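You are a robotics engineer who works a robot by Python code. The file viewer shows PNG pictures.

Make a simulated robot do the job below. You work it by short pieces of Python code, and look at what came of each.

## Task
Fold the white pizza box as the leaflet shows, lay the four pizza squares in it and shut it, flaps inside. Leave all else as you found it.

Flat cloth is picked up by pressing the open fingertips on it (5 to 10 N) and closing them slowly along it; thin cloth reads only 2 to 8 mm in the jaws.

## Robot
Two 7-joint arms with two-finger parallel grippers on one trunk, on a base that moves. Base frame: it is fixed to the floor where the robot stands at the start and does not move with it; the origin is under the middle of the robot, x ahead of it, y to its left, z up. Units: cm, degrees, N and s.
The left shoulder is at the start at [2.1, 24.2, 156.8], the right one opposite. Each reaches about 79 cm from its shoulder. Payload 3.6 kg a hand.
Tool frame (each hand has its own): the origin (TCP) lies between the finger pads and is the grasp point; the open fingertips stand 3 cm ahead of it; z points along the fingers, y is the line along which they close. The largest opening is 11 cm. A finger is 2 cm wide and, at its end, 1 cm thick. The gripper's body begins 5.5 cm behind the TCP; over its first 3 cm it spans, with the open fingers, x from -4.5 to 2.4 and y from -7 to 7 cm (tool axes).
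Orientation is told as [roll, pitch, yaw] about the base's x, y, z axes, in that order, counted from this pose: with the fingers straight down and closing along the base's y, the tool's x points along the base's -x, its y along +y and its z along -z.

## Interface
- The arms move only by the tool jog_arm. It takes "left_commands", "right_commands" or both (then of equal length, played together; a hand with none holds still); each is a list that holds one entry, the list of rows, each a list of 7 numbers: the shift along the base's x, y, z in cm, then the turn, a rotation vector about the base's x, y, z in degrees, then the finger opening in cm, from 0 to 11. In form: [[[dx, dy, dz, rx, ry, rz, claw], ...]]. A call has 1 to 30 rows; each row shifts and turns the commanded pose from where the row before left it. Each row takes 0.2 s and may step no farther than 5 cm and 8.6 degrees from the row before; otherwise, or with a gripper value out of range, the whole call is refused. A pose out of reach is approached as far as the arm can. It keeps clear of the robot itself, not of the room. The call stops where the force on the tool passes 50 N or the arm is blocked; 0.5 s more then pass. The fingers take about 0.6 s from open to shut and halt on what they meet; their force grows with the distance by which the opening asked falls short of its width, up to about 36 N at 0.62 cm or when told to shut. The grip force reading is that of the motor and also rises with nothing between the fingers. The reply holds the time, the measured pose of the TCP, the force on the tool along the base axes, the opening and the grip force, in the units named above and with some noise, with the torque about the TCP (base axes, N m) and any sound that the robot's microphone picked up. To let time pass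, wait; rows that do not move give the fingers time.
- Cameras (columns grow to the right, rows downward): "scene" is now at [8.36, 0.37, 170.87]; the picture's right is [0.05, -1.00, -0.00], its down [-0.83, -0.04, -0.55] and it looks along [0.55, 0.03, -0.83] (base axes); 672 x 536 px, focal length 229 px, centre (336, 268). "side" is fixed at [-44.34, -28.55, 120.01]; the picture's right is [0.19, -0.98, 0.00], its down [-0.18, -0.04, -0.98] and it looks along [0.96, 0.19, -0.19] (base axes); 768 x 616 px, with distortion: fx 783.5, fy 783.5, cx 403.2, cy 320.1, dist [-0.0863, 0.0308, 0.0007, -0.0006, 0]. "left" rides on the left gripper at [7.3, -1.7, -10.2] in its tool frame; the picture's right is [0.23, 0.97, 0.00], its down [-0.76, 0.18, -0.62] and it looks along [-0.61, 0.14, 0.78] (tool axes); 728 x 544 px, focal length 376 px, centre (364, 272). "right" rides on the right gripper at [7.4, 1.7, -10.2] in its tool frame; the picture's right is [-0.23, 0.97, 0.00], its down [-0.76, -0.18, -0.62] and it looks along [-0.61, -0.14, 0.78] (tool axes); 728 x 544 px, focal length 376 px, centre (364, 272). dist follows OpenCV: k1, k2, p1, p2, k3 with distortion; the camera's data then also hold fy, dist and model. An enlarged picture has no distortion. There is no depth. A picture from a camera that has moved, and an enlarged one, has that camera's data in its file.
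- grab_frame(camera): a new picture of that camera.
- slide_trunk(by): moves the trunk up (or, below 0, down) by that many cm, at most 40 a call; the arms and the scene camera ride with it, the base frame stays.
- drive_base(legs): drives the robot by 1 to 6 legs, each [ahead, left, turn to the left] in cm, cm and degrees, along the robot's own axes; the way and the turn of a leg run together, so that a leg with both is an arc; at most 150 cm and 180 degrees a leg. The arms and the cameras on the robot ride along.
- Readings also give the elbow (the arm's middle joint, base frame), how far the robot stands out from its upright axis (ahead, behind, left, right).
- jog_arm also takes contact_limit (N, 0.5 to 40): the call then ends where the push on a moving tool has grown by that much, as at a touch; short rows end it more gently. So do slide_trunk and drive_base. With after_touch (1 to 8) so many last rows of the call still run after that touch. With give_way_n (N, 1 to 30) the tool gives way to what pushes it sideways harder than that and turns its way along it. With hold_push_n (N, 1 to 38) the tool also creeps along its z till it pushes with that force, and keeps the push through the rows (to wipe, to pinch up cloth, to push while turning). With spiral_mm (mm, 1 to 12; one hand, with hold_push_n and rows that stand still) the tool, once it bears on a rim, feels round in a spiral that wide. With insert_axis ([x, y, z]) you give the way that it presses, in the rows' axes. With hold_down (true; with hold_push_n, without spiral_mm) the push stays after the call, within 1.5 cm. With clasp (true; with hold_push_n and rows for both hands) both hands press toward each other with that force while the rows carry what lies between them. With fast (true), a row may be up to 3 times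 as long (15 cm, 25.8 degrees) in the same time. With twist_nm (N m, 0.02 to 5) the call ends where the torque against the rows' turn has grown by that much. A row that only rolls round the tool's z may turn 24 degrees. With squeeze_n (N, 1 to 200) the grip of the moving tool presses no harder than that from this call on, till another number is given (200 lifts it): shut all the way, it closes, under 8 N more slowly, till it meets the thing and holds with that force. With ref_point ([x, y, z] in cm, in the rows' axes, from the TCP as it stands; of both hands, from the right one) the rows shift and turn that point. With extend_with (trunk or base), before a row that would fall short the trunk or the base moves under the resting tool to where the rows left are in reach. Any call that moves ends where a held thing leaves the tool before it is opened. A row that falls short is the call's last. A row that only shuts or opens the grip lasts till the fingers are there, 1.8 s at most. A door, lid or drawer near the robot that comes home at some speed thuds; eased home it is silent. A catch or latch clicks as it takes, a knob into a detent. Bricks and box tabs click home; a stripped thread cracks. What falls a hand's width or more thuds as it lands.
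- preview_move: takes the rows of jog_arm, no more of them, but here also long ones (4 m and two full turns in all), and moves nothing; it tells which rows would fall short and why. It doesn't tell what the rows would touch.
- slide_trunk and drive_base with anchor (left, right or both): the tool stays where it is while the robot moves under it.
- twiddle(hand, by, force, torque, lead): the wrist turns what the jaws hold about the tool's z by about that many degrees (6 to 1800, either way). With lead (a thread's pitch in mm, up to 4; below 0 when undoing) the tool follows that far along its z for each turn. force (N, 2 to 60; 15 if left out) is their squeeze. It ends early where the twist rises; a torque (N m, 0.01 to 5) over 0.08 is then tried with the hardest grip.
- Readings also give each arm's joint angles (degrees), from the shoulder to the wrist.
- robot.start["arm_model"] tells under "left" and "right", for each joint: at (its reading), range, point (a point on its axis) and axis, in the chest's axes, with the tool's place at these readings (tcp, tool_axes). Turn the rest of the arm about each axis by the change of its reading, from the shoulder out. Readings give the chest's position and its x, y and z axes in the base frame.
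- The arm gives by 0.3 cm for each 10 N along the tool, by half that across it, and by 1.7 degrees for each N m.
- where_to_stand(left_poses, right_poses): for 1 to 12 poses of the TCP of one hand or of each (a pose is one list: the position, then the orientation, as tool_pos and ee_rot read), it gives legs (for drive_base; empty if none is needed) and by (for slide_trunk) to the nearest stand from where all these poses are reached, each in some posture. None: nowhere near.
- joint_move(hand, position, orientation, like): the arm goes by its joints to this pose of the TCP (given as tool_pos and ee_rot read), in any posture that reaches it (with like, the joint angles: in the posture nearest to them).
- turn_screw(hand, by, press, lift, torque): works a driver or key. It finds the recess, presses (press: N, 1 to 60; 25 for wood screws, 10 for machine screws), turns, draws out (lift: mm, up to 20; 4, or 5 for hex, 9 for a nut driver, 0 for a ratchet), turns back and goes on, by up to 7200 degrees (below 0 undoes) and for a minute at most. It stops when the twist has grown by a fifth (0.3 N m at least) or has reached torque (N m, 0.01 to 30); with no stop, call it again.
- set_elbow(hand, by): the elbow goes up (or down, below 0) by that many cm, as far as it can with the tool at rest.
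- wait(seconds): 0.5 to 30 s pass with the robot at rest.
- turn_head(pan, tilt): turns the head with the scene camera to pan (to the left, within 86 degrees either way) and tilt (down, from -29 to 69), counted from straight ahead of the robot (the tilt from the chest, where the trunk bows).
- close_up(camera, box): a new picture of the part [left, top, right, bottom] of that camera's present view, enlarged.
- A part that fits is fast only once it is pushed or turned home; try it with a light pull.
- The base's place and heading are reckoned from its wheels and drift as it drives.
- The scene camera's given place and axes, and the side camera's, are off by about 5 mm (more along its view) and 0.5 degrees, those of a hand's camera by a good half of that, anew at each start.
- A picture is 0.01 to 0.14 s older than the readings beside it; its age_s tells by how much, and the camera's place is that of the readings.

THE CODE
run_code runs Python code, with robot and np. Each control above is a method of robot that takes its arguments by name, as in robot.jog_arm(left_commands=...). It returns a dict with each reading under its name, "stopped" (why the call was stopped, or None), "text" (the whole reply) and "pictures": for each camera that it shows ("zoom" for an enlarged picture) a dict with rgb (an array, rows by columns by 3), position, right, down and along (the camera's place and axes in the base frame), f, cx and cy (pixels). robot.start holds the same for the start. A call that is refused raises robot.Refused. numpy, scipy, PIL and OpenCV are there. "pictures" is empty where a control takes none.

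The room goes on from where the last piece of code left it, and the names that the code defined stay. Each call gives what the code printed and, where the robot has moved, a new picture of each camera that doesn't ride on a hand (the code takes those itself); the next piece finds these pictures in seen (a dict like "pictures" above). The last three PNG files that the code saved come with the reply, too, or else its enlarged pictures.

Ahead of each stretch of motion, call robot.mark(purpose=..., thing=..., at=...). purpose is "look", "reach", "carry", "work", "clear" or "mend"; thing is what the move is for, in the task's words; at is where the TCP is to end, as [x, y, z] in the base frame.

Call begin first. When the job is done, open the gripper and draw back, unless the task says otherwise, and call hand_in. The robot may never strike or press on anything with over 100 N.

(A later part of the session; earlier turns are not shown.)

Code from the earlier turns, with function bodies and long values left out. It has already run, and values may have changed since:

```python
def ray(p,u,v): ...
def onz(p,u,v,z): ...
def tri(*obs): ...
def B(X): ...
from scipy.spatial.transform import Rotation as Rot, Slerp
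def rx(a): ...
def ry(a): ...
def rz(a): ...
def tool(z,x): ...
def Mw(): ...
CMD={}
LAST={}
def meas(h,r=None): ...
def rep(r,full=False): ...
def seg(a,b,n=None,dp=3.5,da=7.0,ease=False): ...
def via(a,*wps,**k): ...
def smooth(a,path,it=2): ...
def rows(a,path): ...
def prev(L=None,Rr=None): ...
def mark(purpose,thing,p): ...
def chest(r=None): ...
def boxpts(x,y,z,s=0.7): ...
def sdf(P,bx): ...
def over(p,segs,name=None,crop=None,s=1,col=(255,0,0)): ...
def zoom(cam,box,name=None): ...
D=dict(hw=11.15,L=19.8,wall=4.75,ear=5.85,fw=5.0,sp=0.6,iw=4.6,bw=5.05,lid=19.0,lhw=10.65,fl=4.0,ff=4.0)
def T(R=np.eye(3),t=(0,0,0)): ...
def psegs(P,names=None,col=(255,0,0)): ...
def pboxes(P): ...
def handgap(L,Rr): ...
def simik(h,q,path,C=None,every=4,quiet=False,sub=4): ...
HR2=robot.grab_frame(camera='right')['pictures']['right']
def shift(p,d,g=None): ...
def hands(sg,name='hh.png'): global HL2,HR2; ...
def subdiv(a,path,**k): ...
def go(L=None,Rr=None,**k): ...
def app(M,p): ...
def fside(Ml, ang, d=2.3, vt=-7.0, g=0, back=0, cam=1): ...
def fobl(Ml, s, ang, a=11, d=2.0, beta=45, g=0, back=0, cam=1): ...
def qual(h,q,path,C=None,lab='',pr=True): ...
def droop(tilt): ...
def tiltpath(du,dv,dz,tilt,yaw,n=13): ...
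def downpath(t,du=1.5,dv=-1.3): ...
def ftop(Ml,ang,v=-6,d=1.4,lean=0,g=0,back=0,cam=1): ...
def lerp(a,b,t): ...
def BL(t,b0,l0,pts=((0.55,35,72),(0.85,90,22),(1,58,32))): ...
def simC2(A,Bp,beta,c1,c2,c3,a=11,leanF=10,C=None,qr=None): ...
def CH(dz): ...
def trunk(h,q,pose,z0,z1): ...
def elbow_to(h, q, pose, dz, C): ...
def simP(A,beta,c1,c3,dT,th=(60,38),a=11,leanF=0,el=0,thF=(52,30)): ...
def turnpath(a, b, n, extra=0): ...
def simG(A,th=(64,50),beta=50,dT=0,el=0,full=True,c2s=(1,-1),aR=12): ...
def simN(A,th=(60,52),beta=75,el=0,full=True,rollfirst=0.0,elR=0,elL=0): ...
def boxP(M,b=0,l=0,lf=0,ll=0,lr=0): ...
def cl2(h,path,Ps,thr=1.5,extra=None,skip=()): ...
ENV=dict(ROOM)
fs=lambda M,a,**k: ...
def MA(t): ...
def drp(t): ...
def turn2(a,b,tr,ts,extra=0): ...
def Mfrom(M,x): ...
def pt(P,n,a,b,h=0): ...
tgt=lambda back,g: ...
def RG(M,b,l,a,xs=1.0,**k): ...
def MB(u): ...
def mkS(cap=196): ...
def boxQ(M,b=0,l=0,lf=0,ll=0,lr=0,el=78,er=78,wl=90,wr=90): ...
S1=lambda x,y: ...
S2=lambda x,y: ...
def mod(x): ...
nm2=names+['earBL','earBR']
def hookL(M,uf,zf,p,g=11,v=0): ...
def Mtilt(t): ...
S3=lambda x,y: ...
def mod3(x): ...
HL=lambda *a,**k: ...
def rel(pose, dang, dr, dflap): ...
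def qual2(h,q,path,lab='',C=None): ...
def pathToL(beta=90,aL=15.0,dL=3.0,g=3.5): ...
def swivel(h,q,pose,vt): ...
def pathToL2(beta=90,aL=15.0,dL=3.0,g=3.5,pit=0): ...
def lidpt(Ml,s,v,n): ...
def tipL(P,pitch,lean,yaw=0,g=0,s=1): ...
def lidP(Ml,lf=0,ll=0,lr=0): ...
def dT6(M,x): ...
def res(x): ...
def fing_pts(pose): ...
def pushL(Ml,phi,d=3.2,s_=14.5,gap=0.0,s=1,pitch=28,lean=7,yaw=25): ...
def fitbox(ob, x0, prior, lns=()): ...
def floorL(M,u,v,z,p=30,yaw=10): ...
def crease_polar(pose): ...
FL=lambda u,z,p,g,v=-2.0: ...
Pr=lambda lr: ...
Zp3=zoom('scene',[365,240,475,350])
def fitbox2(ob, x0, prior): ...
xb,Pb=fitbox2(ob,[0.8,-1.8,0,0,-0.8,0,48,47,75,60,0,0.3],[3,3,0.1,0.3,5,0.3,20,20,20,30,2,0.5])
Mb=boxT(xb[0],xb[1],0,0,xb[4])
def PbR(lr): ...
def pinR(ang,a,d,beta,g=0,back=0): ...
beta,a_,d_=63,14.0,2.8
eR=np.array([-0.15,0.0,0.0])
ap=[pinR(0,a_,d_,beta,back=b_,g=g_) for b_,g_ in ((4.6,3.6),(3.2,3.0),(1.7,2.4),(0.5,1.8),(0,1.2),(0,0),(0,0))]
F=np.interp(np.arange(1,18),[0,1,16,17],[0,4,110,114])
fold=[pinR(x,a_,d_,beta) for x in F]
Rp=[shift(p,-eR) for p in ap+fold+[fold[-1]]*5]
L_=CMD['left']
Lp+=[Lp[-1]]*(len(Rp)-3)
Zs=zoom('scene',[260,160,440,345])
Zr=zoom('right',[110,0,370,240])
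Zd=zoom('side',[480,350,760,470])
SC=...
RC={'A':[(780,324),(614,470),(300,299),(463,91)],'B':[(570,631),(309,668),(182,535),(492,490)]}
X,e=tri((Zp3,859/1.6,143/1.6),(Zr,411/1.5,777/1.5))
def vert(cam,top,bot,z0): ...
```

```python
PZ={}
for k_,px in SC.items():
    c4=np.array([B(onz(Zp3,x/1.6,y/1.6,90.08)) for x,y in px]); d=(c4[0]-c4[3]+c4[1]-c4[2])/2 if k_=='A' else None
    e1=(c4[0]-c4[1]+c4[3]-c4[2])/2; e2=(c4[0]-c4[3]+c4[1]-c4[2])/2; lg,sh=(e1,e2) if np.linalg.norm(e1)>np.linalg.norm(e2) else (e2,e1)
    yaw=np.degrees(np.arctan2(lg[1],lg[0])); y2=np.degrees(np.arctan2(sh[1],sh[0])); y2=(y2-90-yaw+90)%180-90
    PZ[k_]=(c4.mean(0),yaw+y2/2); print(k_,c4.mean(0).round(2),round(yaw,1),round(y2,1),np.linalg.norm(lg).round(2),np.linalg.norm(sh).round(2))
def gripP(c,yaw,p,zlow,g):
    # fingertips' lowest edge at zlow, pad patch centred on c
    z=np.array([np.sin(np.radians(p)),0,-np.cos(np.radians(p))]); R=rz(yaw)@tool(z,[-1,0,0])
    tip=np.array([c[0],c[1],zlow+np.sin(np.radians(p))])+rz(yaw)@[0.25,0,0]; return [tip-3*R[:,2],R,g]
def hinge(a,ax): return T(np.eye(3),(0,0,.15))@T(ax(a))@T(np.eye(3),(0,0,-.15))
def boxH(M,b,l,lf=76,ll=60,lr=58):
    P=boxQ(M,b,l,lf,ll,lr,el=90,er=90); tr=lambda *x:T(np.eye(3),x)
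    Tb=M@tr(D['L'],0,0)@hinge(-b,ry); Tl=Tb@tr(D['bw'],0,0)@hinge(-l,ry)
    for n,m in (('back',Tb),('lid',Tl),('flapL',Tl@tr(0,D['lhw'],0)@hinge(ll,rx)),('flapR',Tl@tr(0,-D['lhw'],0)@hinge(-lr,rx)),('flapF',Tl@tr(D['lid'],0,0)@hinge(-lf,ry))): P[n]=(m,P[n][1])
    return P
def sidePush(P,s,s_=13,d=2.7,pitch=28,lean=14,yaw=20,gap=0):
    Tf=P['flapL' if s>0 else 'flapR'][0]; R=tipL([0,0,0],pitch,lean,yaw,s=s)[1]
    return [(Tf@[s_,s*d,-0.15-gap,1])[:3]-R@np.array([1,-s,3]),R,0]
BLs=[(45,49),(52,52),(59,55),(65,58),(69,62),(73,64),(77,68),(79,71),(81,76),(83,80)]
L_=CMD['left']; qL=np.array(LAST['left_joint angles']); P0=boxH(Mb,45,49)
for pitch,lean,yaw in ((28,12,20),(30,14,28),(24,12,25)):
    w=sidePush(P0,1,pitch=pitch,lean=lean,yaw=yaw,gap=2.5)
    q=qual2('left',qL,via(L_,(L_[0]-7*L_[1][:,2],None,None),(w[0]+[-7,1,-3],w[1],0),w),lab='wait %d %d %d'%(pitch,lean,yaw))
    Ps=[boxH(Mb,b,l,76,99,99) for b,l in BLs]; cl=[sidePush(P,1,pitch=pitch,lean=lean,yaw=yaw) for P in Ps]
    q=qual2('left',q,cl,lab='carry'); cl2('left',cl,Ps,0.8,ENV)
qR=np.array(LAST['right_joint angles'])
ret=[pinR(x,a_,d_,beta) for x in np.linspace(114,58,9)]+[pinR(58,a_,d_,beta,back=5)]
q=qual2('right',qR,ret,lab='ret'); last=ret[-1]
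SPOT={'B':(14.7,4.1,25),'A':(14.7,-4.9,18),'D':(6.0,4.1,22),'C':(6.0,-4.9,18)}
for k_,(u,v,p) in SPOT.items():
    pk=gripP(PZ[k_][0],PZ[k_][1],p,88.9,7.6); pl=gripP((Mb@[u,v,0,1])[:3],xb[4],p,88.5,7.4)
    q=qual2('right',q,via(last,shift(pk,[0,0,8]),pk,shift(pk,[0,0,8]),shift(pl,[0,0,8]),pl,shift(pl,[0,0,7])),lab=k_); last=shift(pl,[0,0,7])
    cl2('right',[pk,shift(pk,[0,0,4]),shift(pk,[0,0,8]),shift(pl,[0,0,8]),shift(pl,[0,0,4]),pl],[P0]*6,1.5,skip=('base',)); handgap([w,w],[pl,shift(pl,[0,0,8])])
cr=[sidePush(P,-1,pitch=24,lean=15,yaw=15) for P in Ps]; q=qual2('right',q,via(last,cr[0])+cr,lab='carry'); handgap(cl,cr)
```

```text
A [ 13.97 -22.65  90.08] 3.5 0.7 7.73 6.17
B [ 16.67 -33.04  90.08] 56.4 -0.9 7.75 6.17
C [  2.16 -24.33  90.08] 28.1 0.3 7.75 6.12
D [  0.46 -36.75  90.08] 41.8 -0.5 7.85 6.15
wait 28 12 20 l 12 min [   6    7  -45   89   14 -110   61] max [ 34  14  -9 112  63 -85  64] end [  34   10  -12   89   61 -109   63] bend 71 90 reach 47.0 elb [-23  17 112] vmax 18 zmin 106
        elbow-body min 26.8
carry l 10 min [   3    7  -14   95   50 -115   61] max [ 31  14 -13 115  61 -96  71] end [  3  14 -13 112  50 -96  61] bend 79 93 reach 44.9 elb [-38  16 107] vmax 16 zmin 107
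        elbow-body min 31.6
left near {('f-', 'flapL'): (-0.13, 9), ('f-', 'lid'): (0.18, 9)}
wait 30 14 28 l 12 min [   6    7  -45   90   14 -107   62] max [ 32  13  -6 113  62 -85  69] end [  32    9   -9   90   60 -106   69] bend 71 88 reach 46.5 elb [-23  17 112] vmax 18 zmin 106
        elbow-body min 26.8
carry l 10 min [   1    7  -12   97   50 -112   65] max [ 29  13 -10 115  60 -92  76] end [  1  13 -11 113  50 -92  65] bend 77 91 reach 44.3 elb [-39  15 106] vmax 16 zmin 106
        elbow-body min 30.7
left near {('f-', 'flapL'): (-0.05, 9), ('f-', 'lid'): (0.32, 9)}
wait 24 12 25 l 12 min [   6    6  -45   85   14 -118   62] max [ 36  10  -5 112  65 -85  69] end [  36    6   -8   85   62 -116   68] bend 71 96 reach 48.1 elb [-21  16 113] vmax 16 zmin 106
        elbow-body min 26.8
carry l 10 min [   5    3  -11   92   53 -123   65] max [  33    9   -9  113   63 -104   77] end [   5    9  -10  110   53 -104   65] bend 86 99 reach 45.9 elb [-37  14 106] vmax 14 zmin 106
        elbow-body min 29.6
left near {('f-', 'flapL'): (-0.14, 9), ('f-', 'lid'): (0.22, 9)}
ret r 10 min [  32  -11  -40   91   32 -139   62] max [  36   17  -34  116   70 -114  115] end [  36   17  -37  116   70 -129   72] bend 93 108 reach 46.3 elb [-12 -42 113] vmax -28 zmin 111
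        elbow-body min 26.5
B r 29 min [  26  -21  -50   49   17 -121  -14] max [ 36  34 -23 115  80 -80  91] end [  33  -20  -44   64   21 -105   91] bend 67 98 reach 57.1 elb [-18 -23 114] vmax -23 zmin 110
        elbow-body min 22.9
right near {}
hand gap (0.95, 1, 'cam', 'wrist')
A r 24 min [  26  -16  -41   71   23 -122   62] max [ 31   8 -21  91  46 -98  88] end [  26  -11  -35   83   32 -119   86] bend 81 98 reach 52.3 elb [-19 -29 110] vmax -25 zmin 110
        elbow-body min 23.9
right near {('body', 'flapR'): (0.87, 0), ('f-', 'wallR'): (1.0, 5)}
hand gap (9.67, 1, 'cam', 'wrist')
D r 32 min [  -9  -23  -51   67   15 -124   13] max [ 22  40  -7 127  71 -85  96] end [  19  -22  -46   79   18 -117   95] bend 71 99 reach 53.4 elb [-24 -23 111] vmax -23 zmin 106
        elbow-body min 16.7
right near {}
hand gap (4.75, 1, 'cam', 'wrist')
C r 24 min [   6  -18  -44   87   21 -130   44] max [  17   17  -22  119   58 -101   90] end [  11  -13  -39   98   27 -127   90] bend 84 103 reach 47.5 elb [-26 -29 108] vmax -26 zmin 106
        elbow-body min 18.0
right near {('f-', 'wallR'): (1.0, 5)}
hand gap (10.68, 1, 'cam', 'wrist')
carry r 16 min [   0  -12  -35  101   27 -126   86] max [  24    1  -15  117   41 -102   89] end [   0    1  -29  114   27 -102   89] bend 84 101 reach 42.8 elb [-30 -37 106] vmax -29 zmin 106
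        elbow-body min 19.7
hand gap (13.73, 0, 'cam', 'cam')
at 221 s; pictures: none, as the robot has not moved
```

```python
PL={k_:gripP((Mb@[u,v,0,1])[:3],xb[4],p,88.5,7.4) for k_,(u,v,p) in SPOT.items()}
for tip,pitch,lean,yaw in (((12,15,104),26,3,10),((13,14.5,104),24,4,12),((9,15.5,101),26,0,5),((-2,15,97),30,0,5)):
    w=tipL(tip,pitch,lean,yaw); print('--',tip)
    q=qual2('left',qL,via(L_,(L_[0]-7*L_[1][:,2],None,None),((w[0]+L_[0])/2+[-4,3,2],w[1],0),w),lab='wait')
    handgap([w]*4,[PL['B'],shift(PL['B'],[0,0,6]),PL['D'],shift(PL['D'],[0,0,6])])
for el in (5,9):
    q=qual('right',qR,ret[:-1],pr=False); q=elbow_to('right',q,ret[-2],el,chest()); last=ret[-2]; print('== el',el)
    for k_,(u,v,p) in SPOT.items():
        pk=gripP(PZ[k_][0],PZ[k_][1],p,88.9,7.6); pl=PL[k_]
        q=qual2('right',q,via(last,shift(pk,[0,0,6]),pk,shift(pk,[0,0,6]),shift(pl,[0,0,6]),pl,shift(pl,[0,0,6])),lab=k_); last=shift(pl,[0,0,6])
    q=qual2('right',q,via(last,cr[0])+cr,lab='carry')
```

```text
-- (12, 15, 104)
wait l 11 min [   6    7  -45   94   14 -115   54] max [ 32  11 -13 112  57 -85  62] end [  32   11  -13   94   57 -115   54] bend 71 93 reach 45.3 elb [-24  17 112] vmax 17 zmin 106
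        elbow-body min 26.8
hand gap (3.45, 1, 'body', 'wrist')
-- (13, 14.5, 104)
wait l 11 min [   6    7  -45   89   14 -117   56] max [ 34   9 -11 111  57 -85  62] end [  34    9  -11   89   57 -117   56] bend 71 95 reach 46.8 elb [-22  16 112] vmax 16 zmin 106
        elbow-body min 26.8
hand gap (3.08, 0, 'cam', 'wrist')
-- (9, 15.5, 101)
wait l 10 min [   6    7  -45   99   14 -111   50] max [ 25  16 -16 112  55 -85  62] end [  25   16  -16   99   55 -111   50] bend 71 90 reach 43.4 elb [-27  19 110] vmax 19 zmin 106
        elbow-body min 26.8
hand gap (2.33, 1, 'body', 'body')
-- (-2, 15, 97)
wait l 9 min [  1   7 -45 101  14 -97  54] max [  9  29 -19 121  48 -85  62] end [  3  29 -19 120  48 -96  54] bend 71 80 reach 42.7 elb [-40  24 109] vmax 24 zmin 106
        elbow-body min 26.8
hand gap (1.72, 3, 'body', 'body')
== el 5
B r 26 min [  36  -16  -65   49   32 -104  -10] max [ 45  45 -49 107  85 -65 102] end [  42  -14  -60   62   37 -104  102] bend 55 86 reach 57.1 elb [-14 -25 115] vmax -24 zmin 113
        elbow-body min 26.6
A r 21 min [  34   -9  -58   69   39 -116   74] max [ 40  21 -44  89  58 -92 100] end [  36    0  -53   81   49 -116  100] bend 77 94 reach 52.8 elb [-14 -33 112] vmax -28 zmin 112
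        elbow-body min 28.9
D r 29 min [   9  -15  -64   67   31 -121   32] max [ 33  64 -42 124  64 -63 109] end [  29  -15  -59   77   35 -119  109] bend 53 98 reach 53.4 elb [-19 -26 111] vmax -26 zmin 108
        elbow-body min 22.6
C r 21 min [  18   -9  -59   86   38 -129   59] max [ 27  34 -45 116  62 -93 109] end [  22   -2  -53   97   45 -129  109] bend 77 102 reach 48.0 elb [-20 -33 108] vmax -29 zmin 108
        elbow-body min 24.4
carry r 16 min [  11    0  -49  100   36 -127  104] max [  31   16  -31  117   56 -102  110] end [  11   16  -44  114   36 -102  108] bend 84 101 reach 43.2 elb [-24 -44 107] vmax -34 zmin 107
        elbow-body min 27.7
== el 9
B r 26 min [  44  -14  -76   49   41 -102   -9] max [ 55  49 -64 107  88 -56 109] end [  48  -11  -71   62   47 -102  109] bend 48 84 reach 57.1 elb [-11 -26 117] vmax -25 zmin 116
        elbow-body min 28.4
A r 21 min [  42   -5  -70   69   49 -111   80] max [ 47  27 -60  89  65 -87 109] end [  45    5  -66   81   59 -111  109] bend 72 90 reach 52.8 elb [-10 -35 115] vmax -29 zmin 114
        elbow-body min 32.0
D r 29 min [  25  -11  -75   67   42 -120   40] max [ 43  70 -64 124  61 -55 119] end [  37  -11  -69   77   48 -118  119] bend 46 97 reach 53.4 elb [-15 -27 113] vmax -27 zmin 111
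        elbow-body min 26.4
C r 21 min [  29   -4  -71   86   49 -126   68] max [ 36  41 -61 116  64 -86 122] end [  34    5  -66   97   58 -126  122] bend 72 101 reach 48.0 elb [-15 -36 111] vmax -31 zmin 111
        elbow-body min 29.0
carry r 16 min [  22    8  -63  100   42 -124  114] max [ 40  24 -46 117  63 -99 123] end [ 22  24 -58 114  42 -99 121] bend 82 99 reach 43.2 elb [-18 -47 110] vmax -37 zmin 110
        elbow-body min 33.7
at 221 s; pictures: none, as the robot has not moved
```

```python
Rp=[shift(pinR(x,a_,d_,beta),-eR) for x in (110,103,95.5,88,80.5,73,66,60,57)]
Rp+=[shift(pinR(57,a_,d_,beta,back=b_,g=g_),-eR) for b_,g_ in ((0,1.4),(0.8,2.4),(2.6,2.8),(4.8,3.2),(6.2,3.6))]
mark('clear','pizza box lid: right flap',Rp[-1][0])
r=go(None,Rp)
mark('reach','pizza square',gripP(PZ['B'][0],PZ['B'][1],25,88.9,7.6)[0])
r=robot.set_elbow(hand='right',by=9); rep(r)
Zs=zoom('scene',[260,160,470,350]); over(Zs,psegs(boxH(Mb,45,49),nm2),'a.png',s=1.5)
```

```text
t 224.3 stopped: None
L p [ 1.88 -5.05 91.21] err [-0.09  0.1   0.38] 0.5 z [ 0.59 -0.01 -0.8 ] x [-0.8   0.01 -0.59] F [0.2  0.53 9.6 ] M [ 0.02 -0.12 -0.04] g 9.55 0.0
   q [ 12.   6. -46.  93.  12. -78.  61.] elbow [-33.3  11.8 106.7]
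R p [  7.73 -17.39 114.02] err [-0.17  0.04  0.08] 0.4 z [ 0.45  0.24 -0.86] x [-0.71 -0.49 -0.51] F [-0.26  0.32  0.1 ] M [ 0.    0.02 -0.02] g 3.6 0.0
   q [  37.   18.  -38.  119.   74. -132.   74.] elbow [-11.1 -43.2 113.6]
  | right joints allow a turn about the tool's z of: [120.0, -250.0]
  | stops so far: 1
t 225.3 stopped: None
L p [ 1.88 -5.05 91.21] err [-0.09  0.1   0.38] 0.5 z [ 0.59 -0.01 -0.8 ] x [-0.8   0.01 -0.59] F [-0.16 -0.85  9.6 ] M [ 0.06 -0.1   0.  ] g 9.55 0.0
   q [ 12.   6. -46.  93.  12. -78.  61.] elbow [-32.8  11.8 106.6]
R p [  7.72 -17.38 114.02] err [-0.17  0.05  0.08] 0.4 z [ 0.45  0.24 -0.86] x [-0.71 -0.49 -0.51] F [0.24 0.66 0.3 ] M [ 0.   -0.03  0.01] g 3.6 0.1
   q [  56.   33.  -61.  119.   78. -111.   82.] elbow [ -6.3 -49.1 121.9]
  | stops so far: 1
at 225 s; pictures: scene, side, a.png
```

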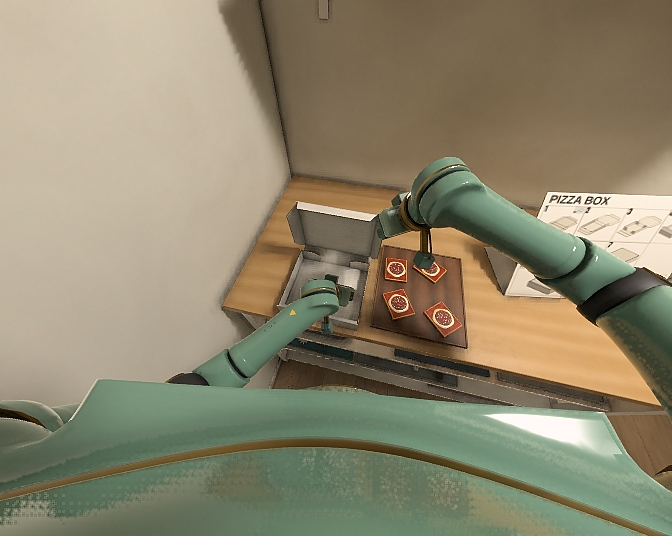

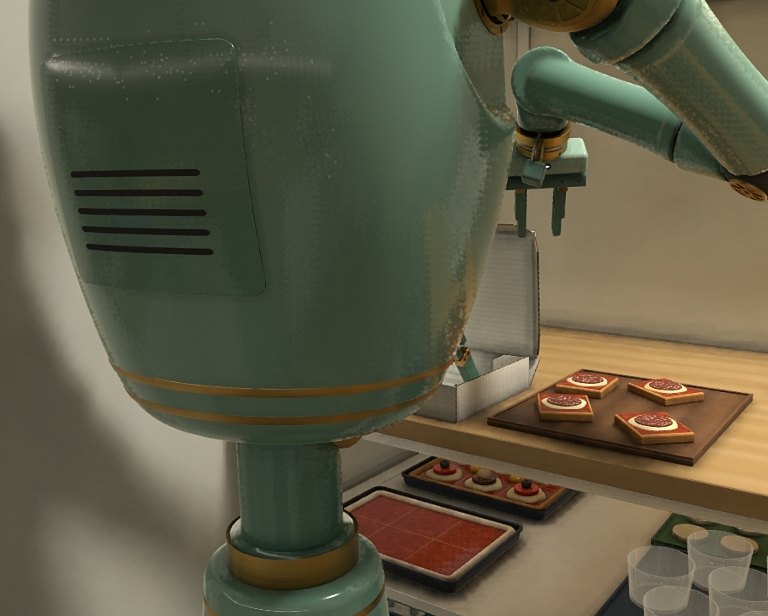

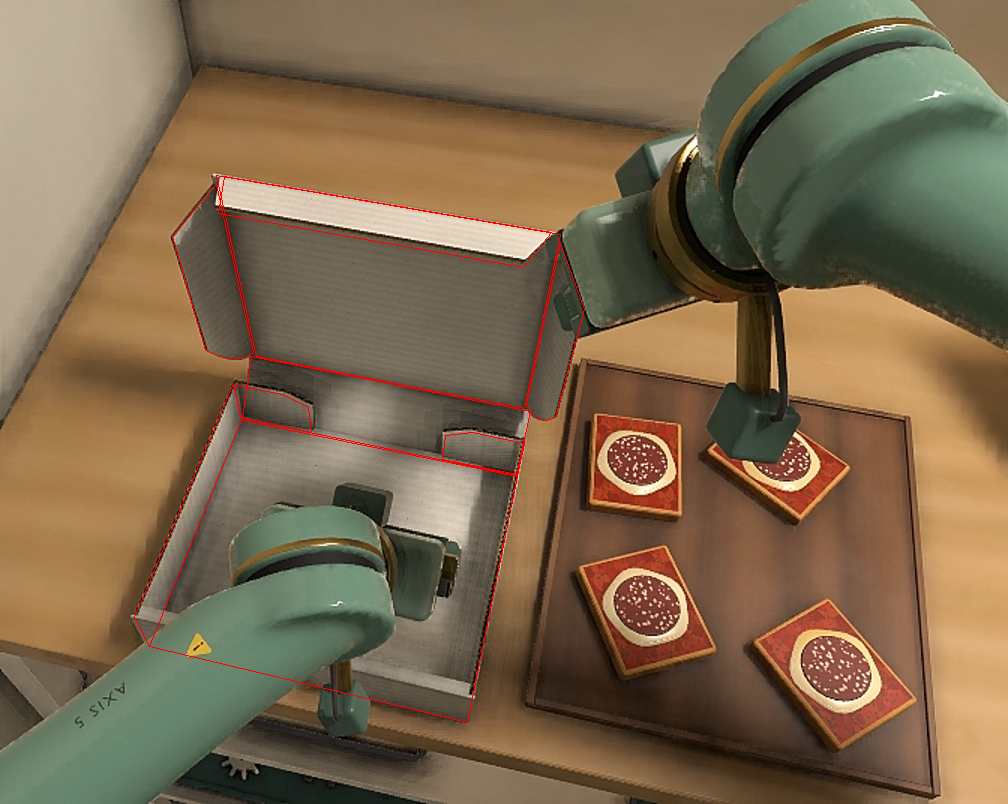

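```python
L_=CMD['left']; w=tipL((13,14.5,104),24,4,12)
P=smooth(L_,via(L_,(L_[0]+[-0.3,0,2.0],None,None,1),(L_[0]+[-1.2,2.0,7.5],None,None,2),(L_[0]+[0.5,11,11.5],None,None,4),(w[0]+[-4,-0.7,-1.5],None,None,3),(w[0],None,None,2)),1)
Rs=[L_[1]]*2+[x[1] for x in seg(L_,w,n=10)]; Lp=[[p[0],R,np.interp(i,[0,7],[9.0,0])] for i,(p,R) in enumerate(zip(P,Rs))]
R_=CMD['right']; pk=gripP(PZ['B'][0],PZ['B'][1],25,88.9,8.0); up=shift(pk,-4.5*pk[1][:,2])
P=smooth(R_,via(R_,(R_[0]+[-0.5,-6,-0.5],None,None,2),(up[0]+[-2,0,7],None,None,6),(up[0],None,None,4)),1)
Rp=[[p[0],x[1],np.interp(i,[1,8],[3.6,8.0])] for i,(p,x) in enumerate(zip(P,seg(R_,up,n=12)))]
cl2('left',subdiv(Lp[0],Lp[1:],n=2),[P0]*40,1.5,ENV,skip=('base','table')); cl2('right',subdiv(R_,Rp,n=2),[P0]*40,1.5,ENV); handgap(Lp,Rp)
o=simik('left',LAST['left_joint angles'],Lp,quiet=True); qual2('left',LAST['left_joint angles'],Lp); qual2('right',LAST['right_joint angles'],Rp)
def pzsegs(c,yaw,z=90.08,col=(0,255,0)):
    q=[np.array([c[0],c[1],z])+rz(yaw)@[a*3.88,b*3.08,0] for a,b in ((1,1),(1,-1),(-1,-1),(-1,1))]; return [(q[i],q[(i+1)%4],col) for i in range(4)]
def lookR(sg,name='r.png',s=1.4):
    global HR2
    HR2=robot.grab_frame(camera='right')['pictures']['right']; over(HR2,sg,name,s=s)
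if max(e[1] for _,e in o)<18.5:
    mark('reach','pizza square',pk[0])
    r=go(Lp,Rp)
    lookR(sum([pzsegs(*PZ[k_]) for k_ in PZ],[]))
    Zs=zoom('scene',[260,180,420,345]); over(Zs,psegs(P0,nm2),'a.png',s=1.5)
```

```text
left near {}
right near {}
hand gap (11.61, 0, 'wrist', 'body')
 l 12 min [  11    6  -45   89   14 -117   56] max [ 34  11 -12 112  58 -83  61] end [  34    9  -12   89   58 -117   56] bend 69 94 reach 46.8 elb [-22  17 112] vmax 17 zmin 106
        elbow-body min 27.5
 r 12 min [  38   39  -59   84   77 -107   -4] max [ 54  56 -51 123  85 -67  77] end [ 38  48 -52  84  85 -67  -4] bend 57 88 reach 48.6 elb [-13 -57 120] vmax -52 zmin 120
        elbow-body min 48.6
t 228.3 stopped: None
L p [ 11.68  14.68 106.89] err [-0.1  -0.01  0.16] 0.3 z [ 0.41 -0.06 -0.91] x [-0.89 -0.23 -0.38] F [ 0.83 -0.61 -0.2 ] M [ 0.01  0.02 -0.02] g 0.0 25.3
   q [  34.   10.  -12.   90.   58. -118.   57.] elbow [-22.3  16.9 112.4]
R p [ 14.71 -35.55  96.48] err [-0.33 -0.09  0.36] 0.6 z [ 0.23  0.35 -0.91] x [-0.5  -0.76 -0.42] F [0.06 0.36 0.6 ] M [ 0.02 -0.01  0.01] g 8.03 0.1
   q [ 38.  49. -52.  85.  86. -68.  -3.] elbow [-13.4 -57.4 119.7]
  | left joints allow a turn about the tool's z of: [240.0, -120.0]
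  | right joints allow a turn about the tool's z of: [170.0, -170.0]
  | stops so far: 1
at 228 s; pictures: scene, side, r.png, a.png
```

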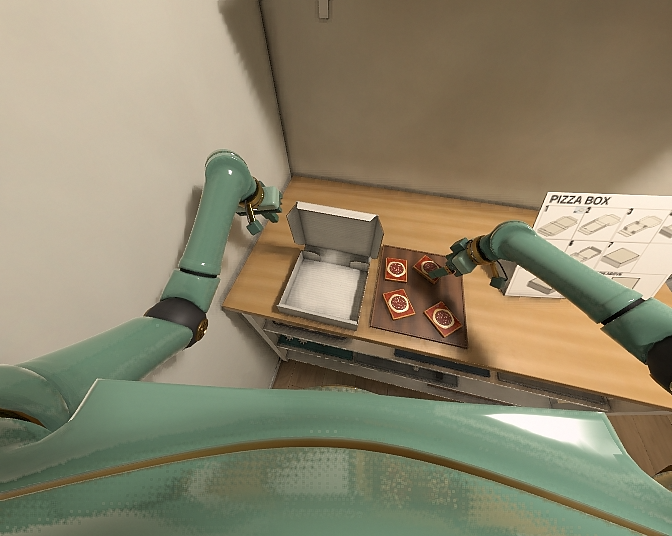

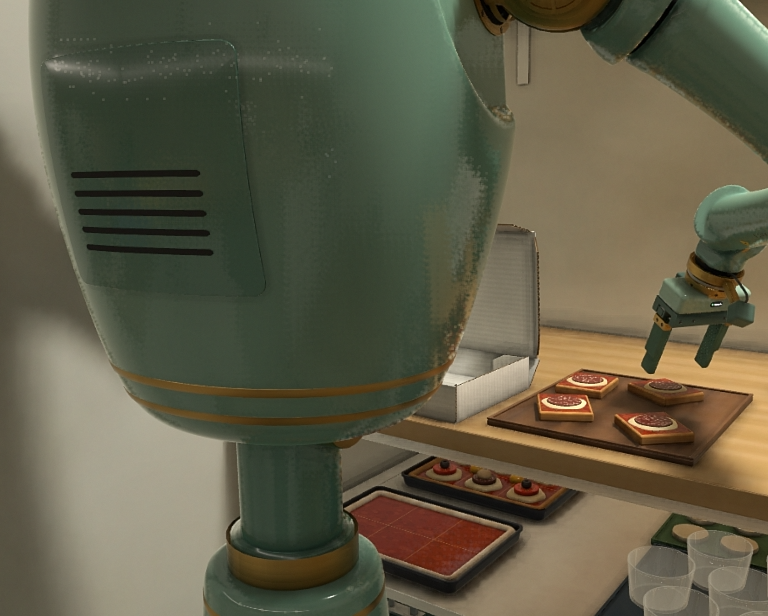

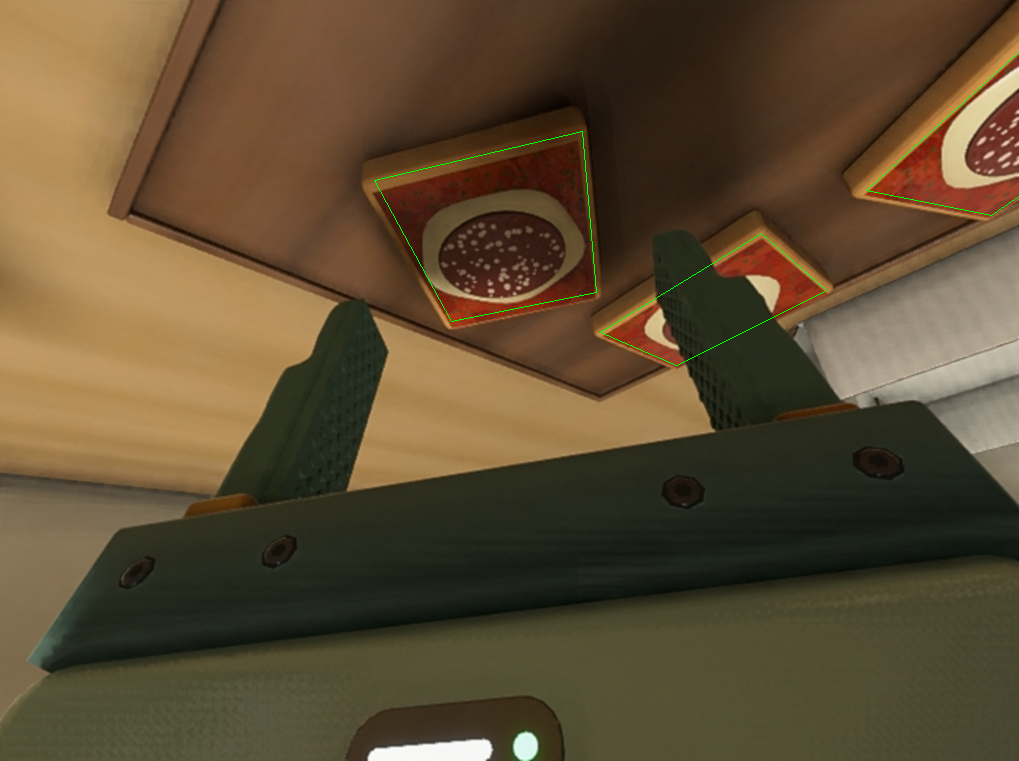

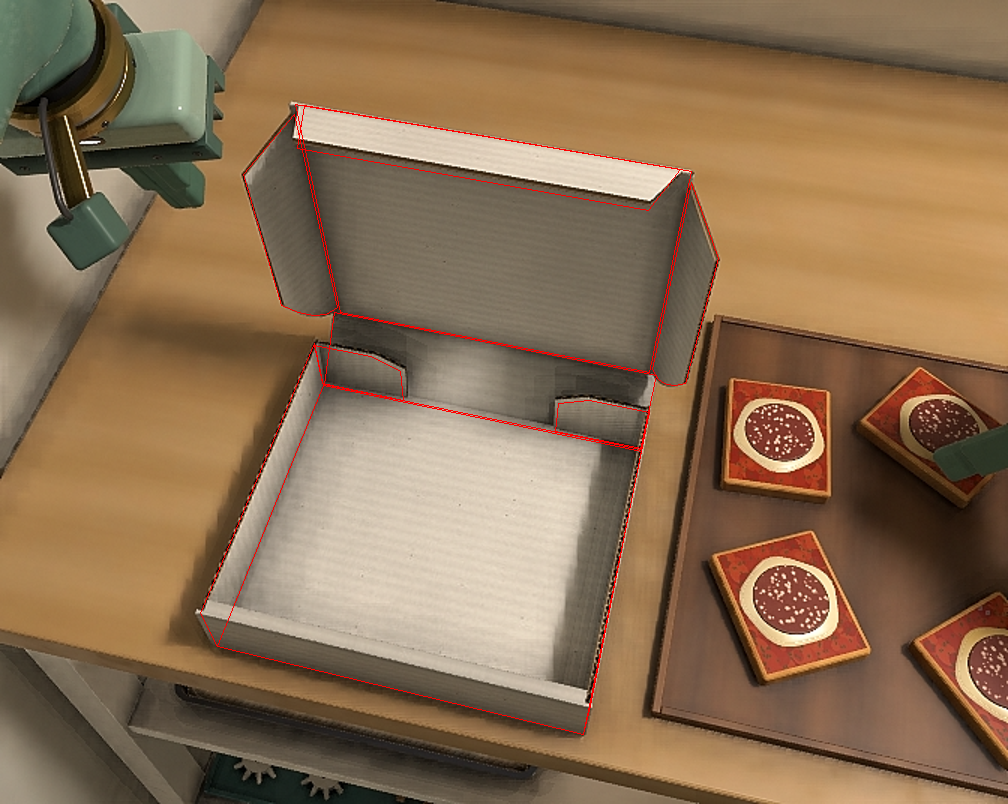

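```python
print(pk, np.linalg.norm(pk[0]-CMD['right'][0]))
sg=sum([pzsegs(*PZ[k]) for k in PZ],[])
lookR(sg)
p=zoom('scene',[260,180,420,345]); over(p,psegs(boxH(Mb,45,49))+sg,'s.png')
```

```text
[array([ 16.1 , -33.88,  92.04]), array([[-0.51, -0.83,  0.24],
       [-0.75,  0.56,  0.35],
       [-0.42,  0.  , -0.91]]), 8.0] 4.500000000000004
at 228 s; pictures: r.png, s.png
```

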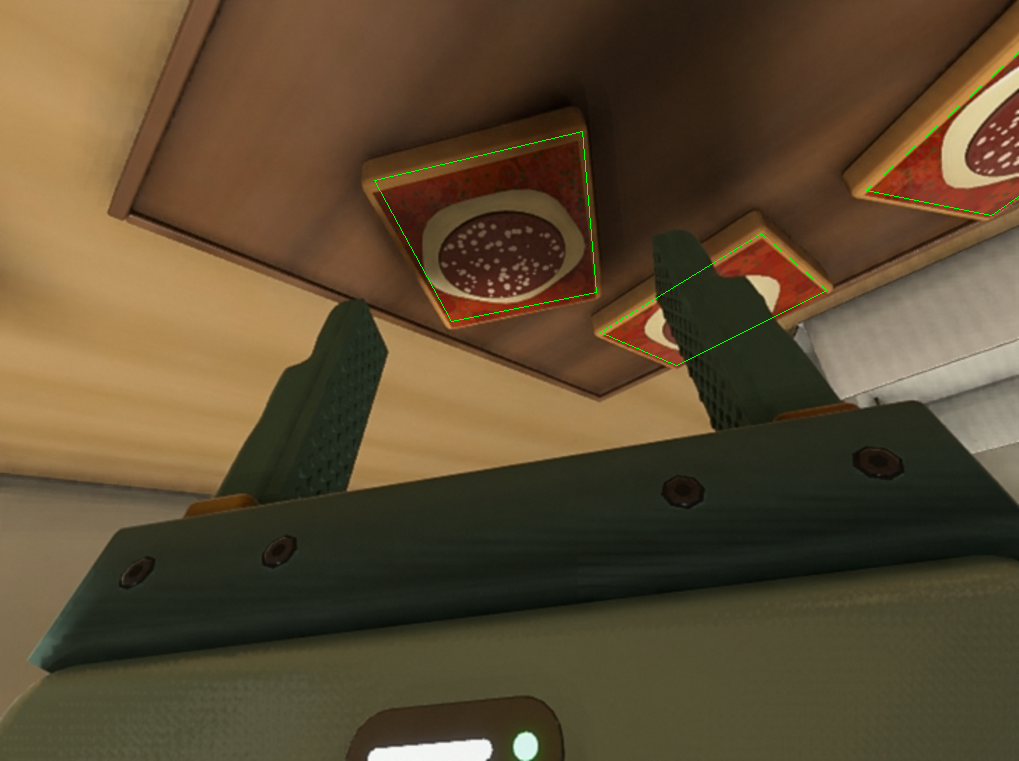

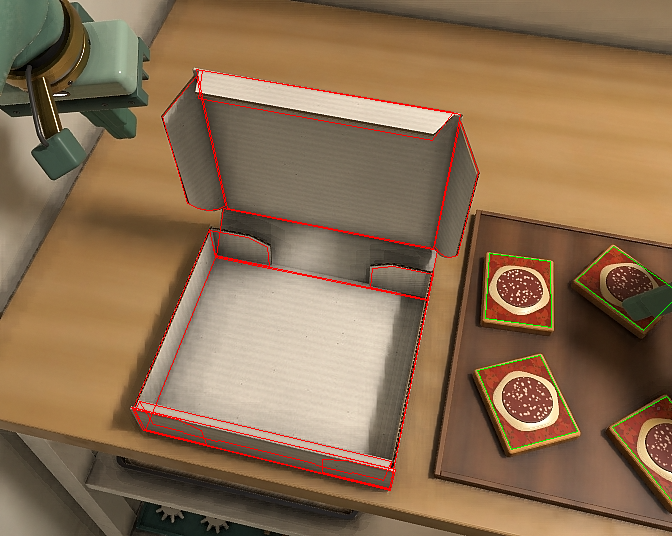

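```python
pk=shift(pk,[0.2,0.15,-0.1])
mark('reach','pizza square',pk[0])
r=go(None,seg(CMD['right'],pk,n=4,ease=True),contact_limit=5)
lookR(sg)
p_,R_=meas('right'); print('tip low z',(p_+3*R_[:,2])[2]-abs(R_[2,0]))
```

```text
t 230.6 stopped: None
L p [ 11.72  14.69 106.84] err [-0.06 -0.    0.11] 0.3 z [ 0.41 -0.06 -0.91] x [-0.89 -0.23 -0.38] F [0.52 1.01 0.  ] M [-0.    0.01  0.03] g 0.0 25.7
   q [  34.   10.  -12.   90.   58. -118.   56.] elbow [-22.3  16.9 112.4]
R p [ 16.1  -33.87  92.05] err [-0.2  -0.14  0.11] 0.6 z [ 0.23  0.35 -0.91] x [-0.5  -0.76 -0.42] F [0.5  0.34 0.1 ] M [-0.   -0.01  0.03] g 8.03 0.0
   q [ 38.  41. -53.  74.  83. -64. -10.] elbow [-12.3 -54.1 117.6]
  | right joints allow a turn about the tool's z of: [180.0, -160.0]
  | stops so far: 1
tip low z 88.90602749873098
at 231 s; pictures: scene, side, r.png
```

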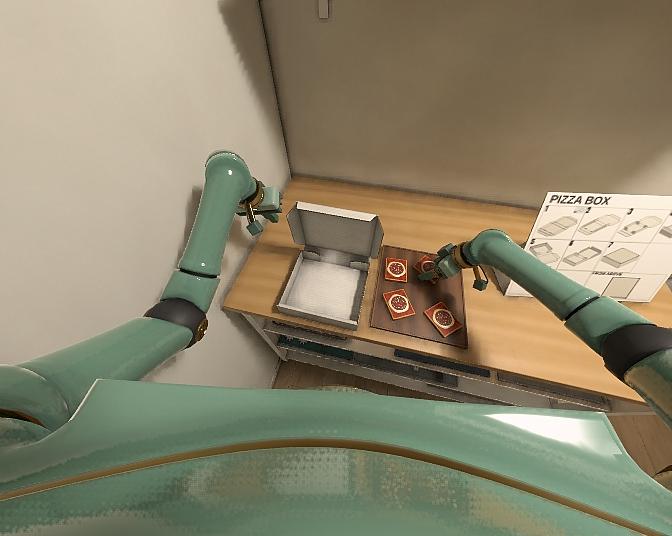

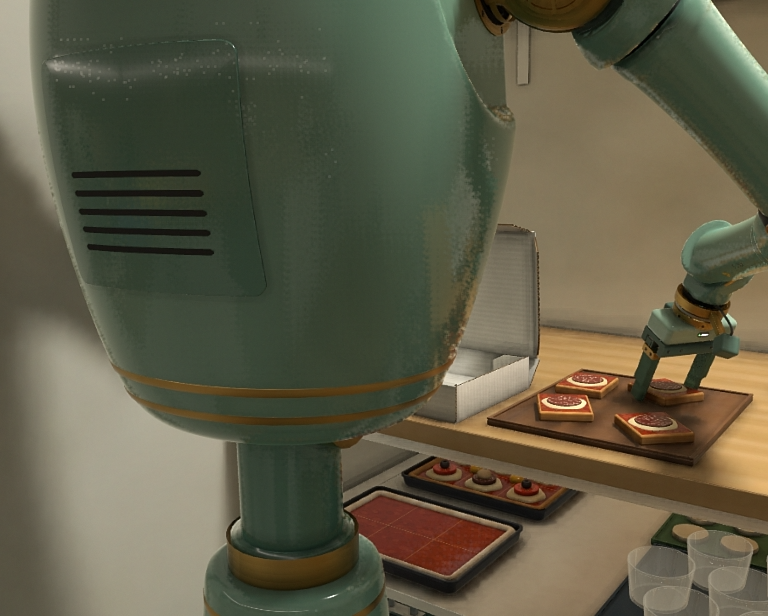

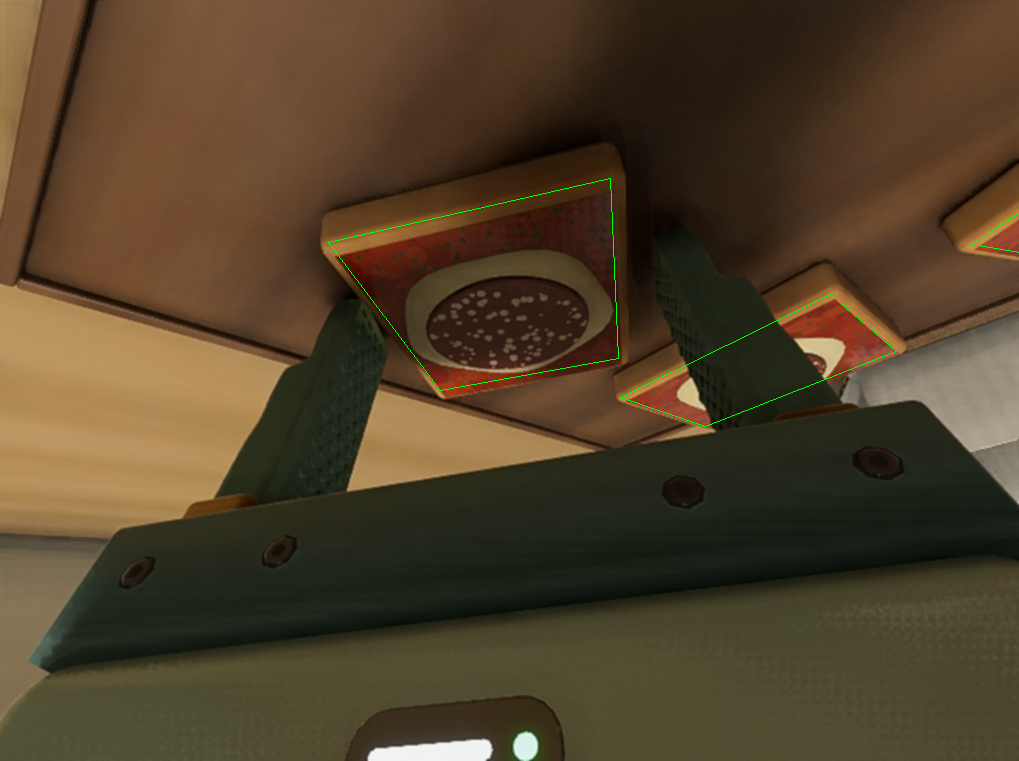

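```python
c=CMD['right']
mark('reach','pizza square',c[0])
r=go(None,[shift(c,[0,0,0],0)]*1,squeeze_n=10)
lookR(sg)
P0=boxH(Mb,45,49)
print(PL['B'])
```

```text
t 232.0 stopped: None
L p [ 11.7   14.69 106.85] err [-0.08 -0.    0.12] 0.3 z [ 0.41 -0.06 -0.91] x [-0.89 -0.23 -0.38] F [ 0.34 -0.73 -0.3 ] M [-0.02  0.01  0.  ] g 0.0 25.5
   q [  34.   10.  -12.   90.   58. -118.   56.] elbow [-22.3  16.9 112.4]
R p [ 16.13 -33.91  91.96] err [-0.17 -0.18  0.02] 0.7 z [ 0.23  0.35 -0.91] x [-0.5  -0.76 -0.41] F [-0.5  -0.12  0.8 ] M [-0.03  0.04 -0.02] g 6.76 8.6
   q [ 38.  41. -53.  74.  83. -64. -10.] elbow [-12.2 -53.9 117.7]
  | right joints allow a turn about the tool's z of: [180.0, -160.0]
  | stops so far: 1
[array([ 5.9 ,  1.17, 91.64]), array([[-0.91,  0.01,  0.42],
       [ 0.01,  1.  , -0.  ],
       [-0.42,  0.  , -0.91]]), 7.4]
at 232 s; pictures: scene, side, r.png
```

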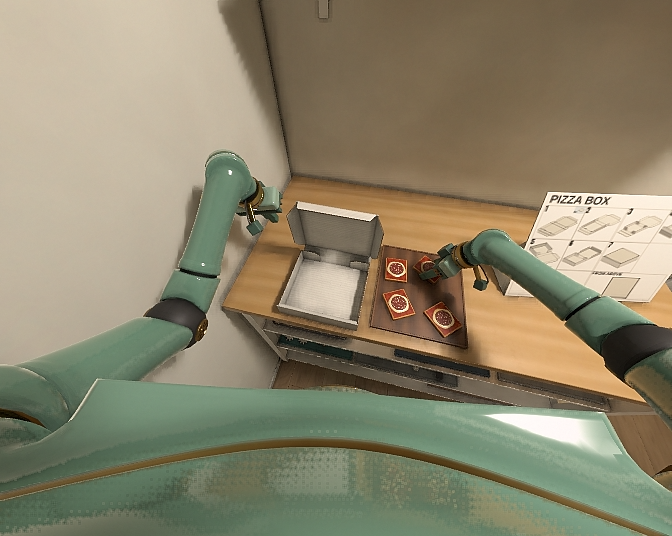

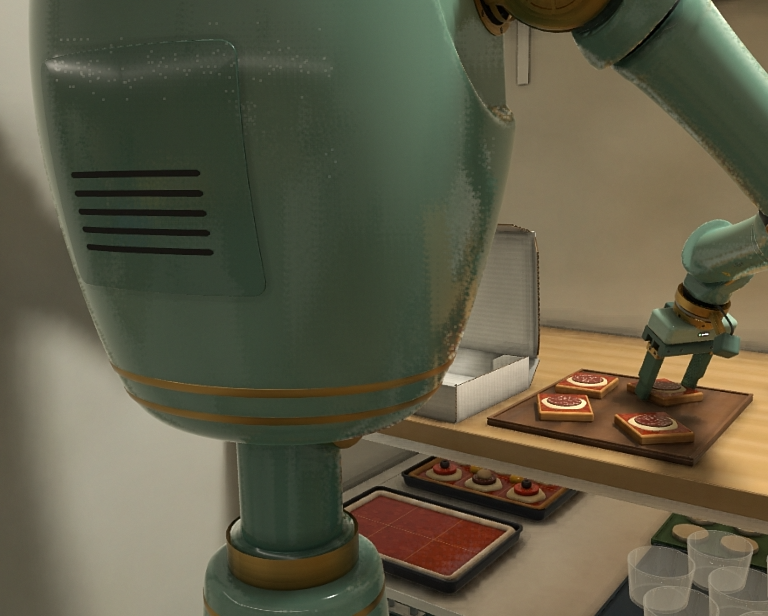

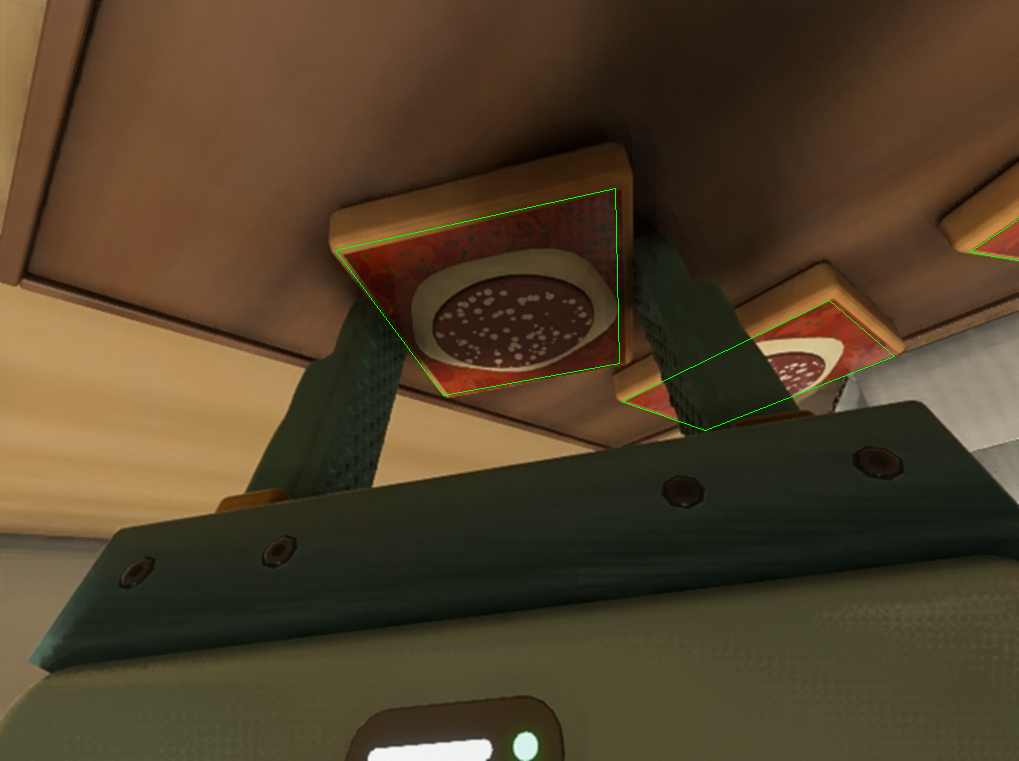

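```python
from scipy.interpolate import PchipInterpolator, CubicSpline
def flow(wps,dp=3.2,da=6.0,ease=(True,True),gfun=None):
    # smooth path through way poses [p,R,g]; first is the start (not included)
    Pp=np.array([w[0] for w in wps],float)
    cost=[max(np.linalg.norm(Pp[i+1]-Pp[i])/dp,np.degrees(Rot.from_matrix(wps[i+1][1]@wps[i][1].T).magnitude())/da,1e-3) for i in range(len(wps)-1)]
    s=np.r_[0,np.cumsum(cost)]; f=PchipInterpolator(s,Pp); G=PchipInterpolator(s,[w[2] for w in wps])
    R0_=wps[0][1]; rv=PchipInterpolator(s,np.array([Rot.from_matrix(w[1]@R0_.T).as_rotvec() for w in wps]))
    pre=[0.35,0.7] if ease[0] else []; post=[0.7,0.35] if ease[1] else []
    n=max(0,int(np.ceil(s[-1]-sum(pre)-sum(post)))); st=np.array(pre+[1.0]*n+post); ss=np.cumsum(st)/st.sum()*s[-1]
    return [[f(x),Rot.from_rotvec(rv(x)).as_matrix()@R0_,float(G(x))] for x in np.minimum(ss,s[-1])]
def pzpts(pose,pitch):
    p,R,g=pose; Rl=R@tool([np.sin(np.radians(pitch)),0,-np.cos(np.radians(pitch))],[-1,0,0]).T
    tip=p+3*R[:,2]; c=tip-Rl@[0.25,0,np.sin(np.radians(pitch))+0.2]
    return boxpts((-4.25,4.25),(-3.45,3.45),(0,1.5),0.5)@Rl.T+c
def clpz(path,pitch,P,extra={},thr=2.0):
    best={}; env=dict(pboxes(P)); env.update(extra)
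    for k,q in enumerate(path):
        X=pzpts(q,pitch)
        for en,b_ in env.items():
            d=sdf(X,b_).min()
            if d<best.get(en,(thr,0))[0]: best[en]=(round(float(d),2),k)
    print('pizza near',best)
def maxstep(a,path):
    rr=np.array(rows(a,path)); print('rows',len(rr),'max step',np.linalg.norm(rr[:,:3],axis=1).max().round(2),np.linalg.norm(rr[:,3:6],axis=1).max().round(2))
c=CMD['right']; pl=PL['B']; g=0
hov=shift(pl,[-0.4,0,1.6],0)
def Rmix(a,b,t): return Slerp([0,1],Rot.from_matrix([a,b]))(t).as_matrix()
wps=[c,shift(c,[-0.3,0,3.0]),[np.array([10.5,-28,98.3]),Rmix(c[1],pl[1],0.3),0],[np.array([3.2,-15,99.3]),Rmix(c[1],pl[1],0.75),0],[np.array([3.0,-3.5,98.8]),pl[1],0],[np.array([4.4,1.0,96.0]),pl[1],0],hov]
pth=flow(wps); maxstep(c,pth)
cl2('right',[[p,R,6.8] for p,R,g in pth],[P0]*len(pth),2.5,ENV); clpz(pth,25,P0,ENV)
qual2('right',LAST['right_joint angles'],pth,'B'); print(ENV.keys()); print([np.round(p[0],1) for p in pth])
```

```text
rows 17 max step 3.52 7.38
right near {('f+', 'table'): (2.16, 0), ('f+', 'board'): (1.06, 0), ('f+', 'pizzas'): (-1.14, 0), ('f-', 'table'): (2.16, 0), ('f-', 'board'): (1.06, 0), ('f-', 'pizzas'): (-0.81, 0), ('f+', 'wallL'): (2.1, 16), ('f+', 'base'): (1.85, 16), ('f-', 'base'): (1.85, 16)}
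pizza near {'table': (1.96, 0), 'board': (0.86, 0), 'pizzas': (-1.34, 0), 'earBL': (1.1, 16), 'base': (1.65, 16)}
B r 17 min [  33  -13  -69   55   38 -119   -7] max [ 44  46 -53 111  84 -65 111] end [ 44 -13 -69  55  38 -93 104] bend 55 96 reach 55.9 elb [-13 -25 115] vmax -25 zmin 111
        elbow-body min 28.0
dict_keys(['table', 'wall', 'board', 'pizzas', 'leaflet'])
[array([ 16.3, -33.7,  93.2]), array([ 16. , -33.7,  95.1]), array([ 14.5, -32.5,  96.7]), array([ 12.2, -30.1,  97.8]), array([ 10.2, -27.6,  98.4]), array([  8.3, -25.2,  98.7]), array([  6.3, -22.5,  99. ]), array([  4.6, -19.7,  99.2]), array([  3.5, -16.8,  99.3]), array([  3.2, -13.9,  99.3]), array([  3.1, -10.7,  99.2]), array([ 3. , -7.5, 99.1]), array([ 3. , -4.4, 98.9]), array([ 3.3, -1.4, 98.2]), array([ 4.3,  1. , 96.2]), array([ 5.1,  1.1, 94.4]), array([ 5.5,  1.2, 93.2])]
at 232 s; pictures: none, as the robot has not moved
```

```python
mark('carry','pizza square',pl[0])
r=go(None,pth+[pth[-1]]*2)
def pzat(u,v,z): 
    c_=app(Mb,np.array([u,v,0.])) if False else (Mb@[u,v,0,1])[:3]
    return pzsegs(c_,-0.6,z)
lookR(psegs(P0)+pzat(14.7,4.1,91.2))
p=zoom('scene',[260,180,420,345]); over(p,psegs(P0),'s.png')
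```

```text
t 236.1 stopped: None
L p [ 11.75  14.89 106.72] err [-0.03  0.2  -0.01] 0.3 z [ 0.41 -0.06 -0.91] x [-0.89 -0.23 -0.38] F [-0.37 -0.39 -0.3 ] M [-0.    0.01 -0.01] g 0.0 25.4
   q [  34.   10.  -12.   90.   58. -117.   56.] elbow [-22.5  17.1 112.4]
R p [ 5.37  1.24 93.17] err [-0.14  0.07 -0.07] 0.5 z [ 0.42  0.   -0.91] x [-0.91  0.01 -0.42] F [ 0.41  0.3  -1.3 ] M [-0.01  0.04 -0.03] g 6.76 8.9
   q [ 43. -13. -68.  55.  38. -93. 103.] elbow [-12.9 -25.3 115.4]
  | right joints allow a turn about the tool's z of: [40.0, -290.0]
  | stops so far: 1
at 236 s; pictures: scene, side, r.png, s.png
```

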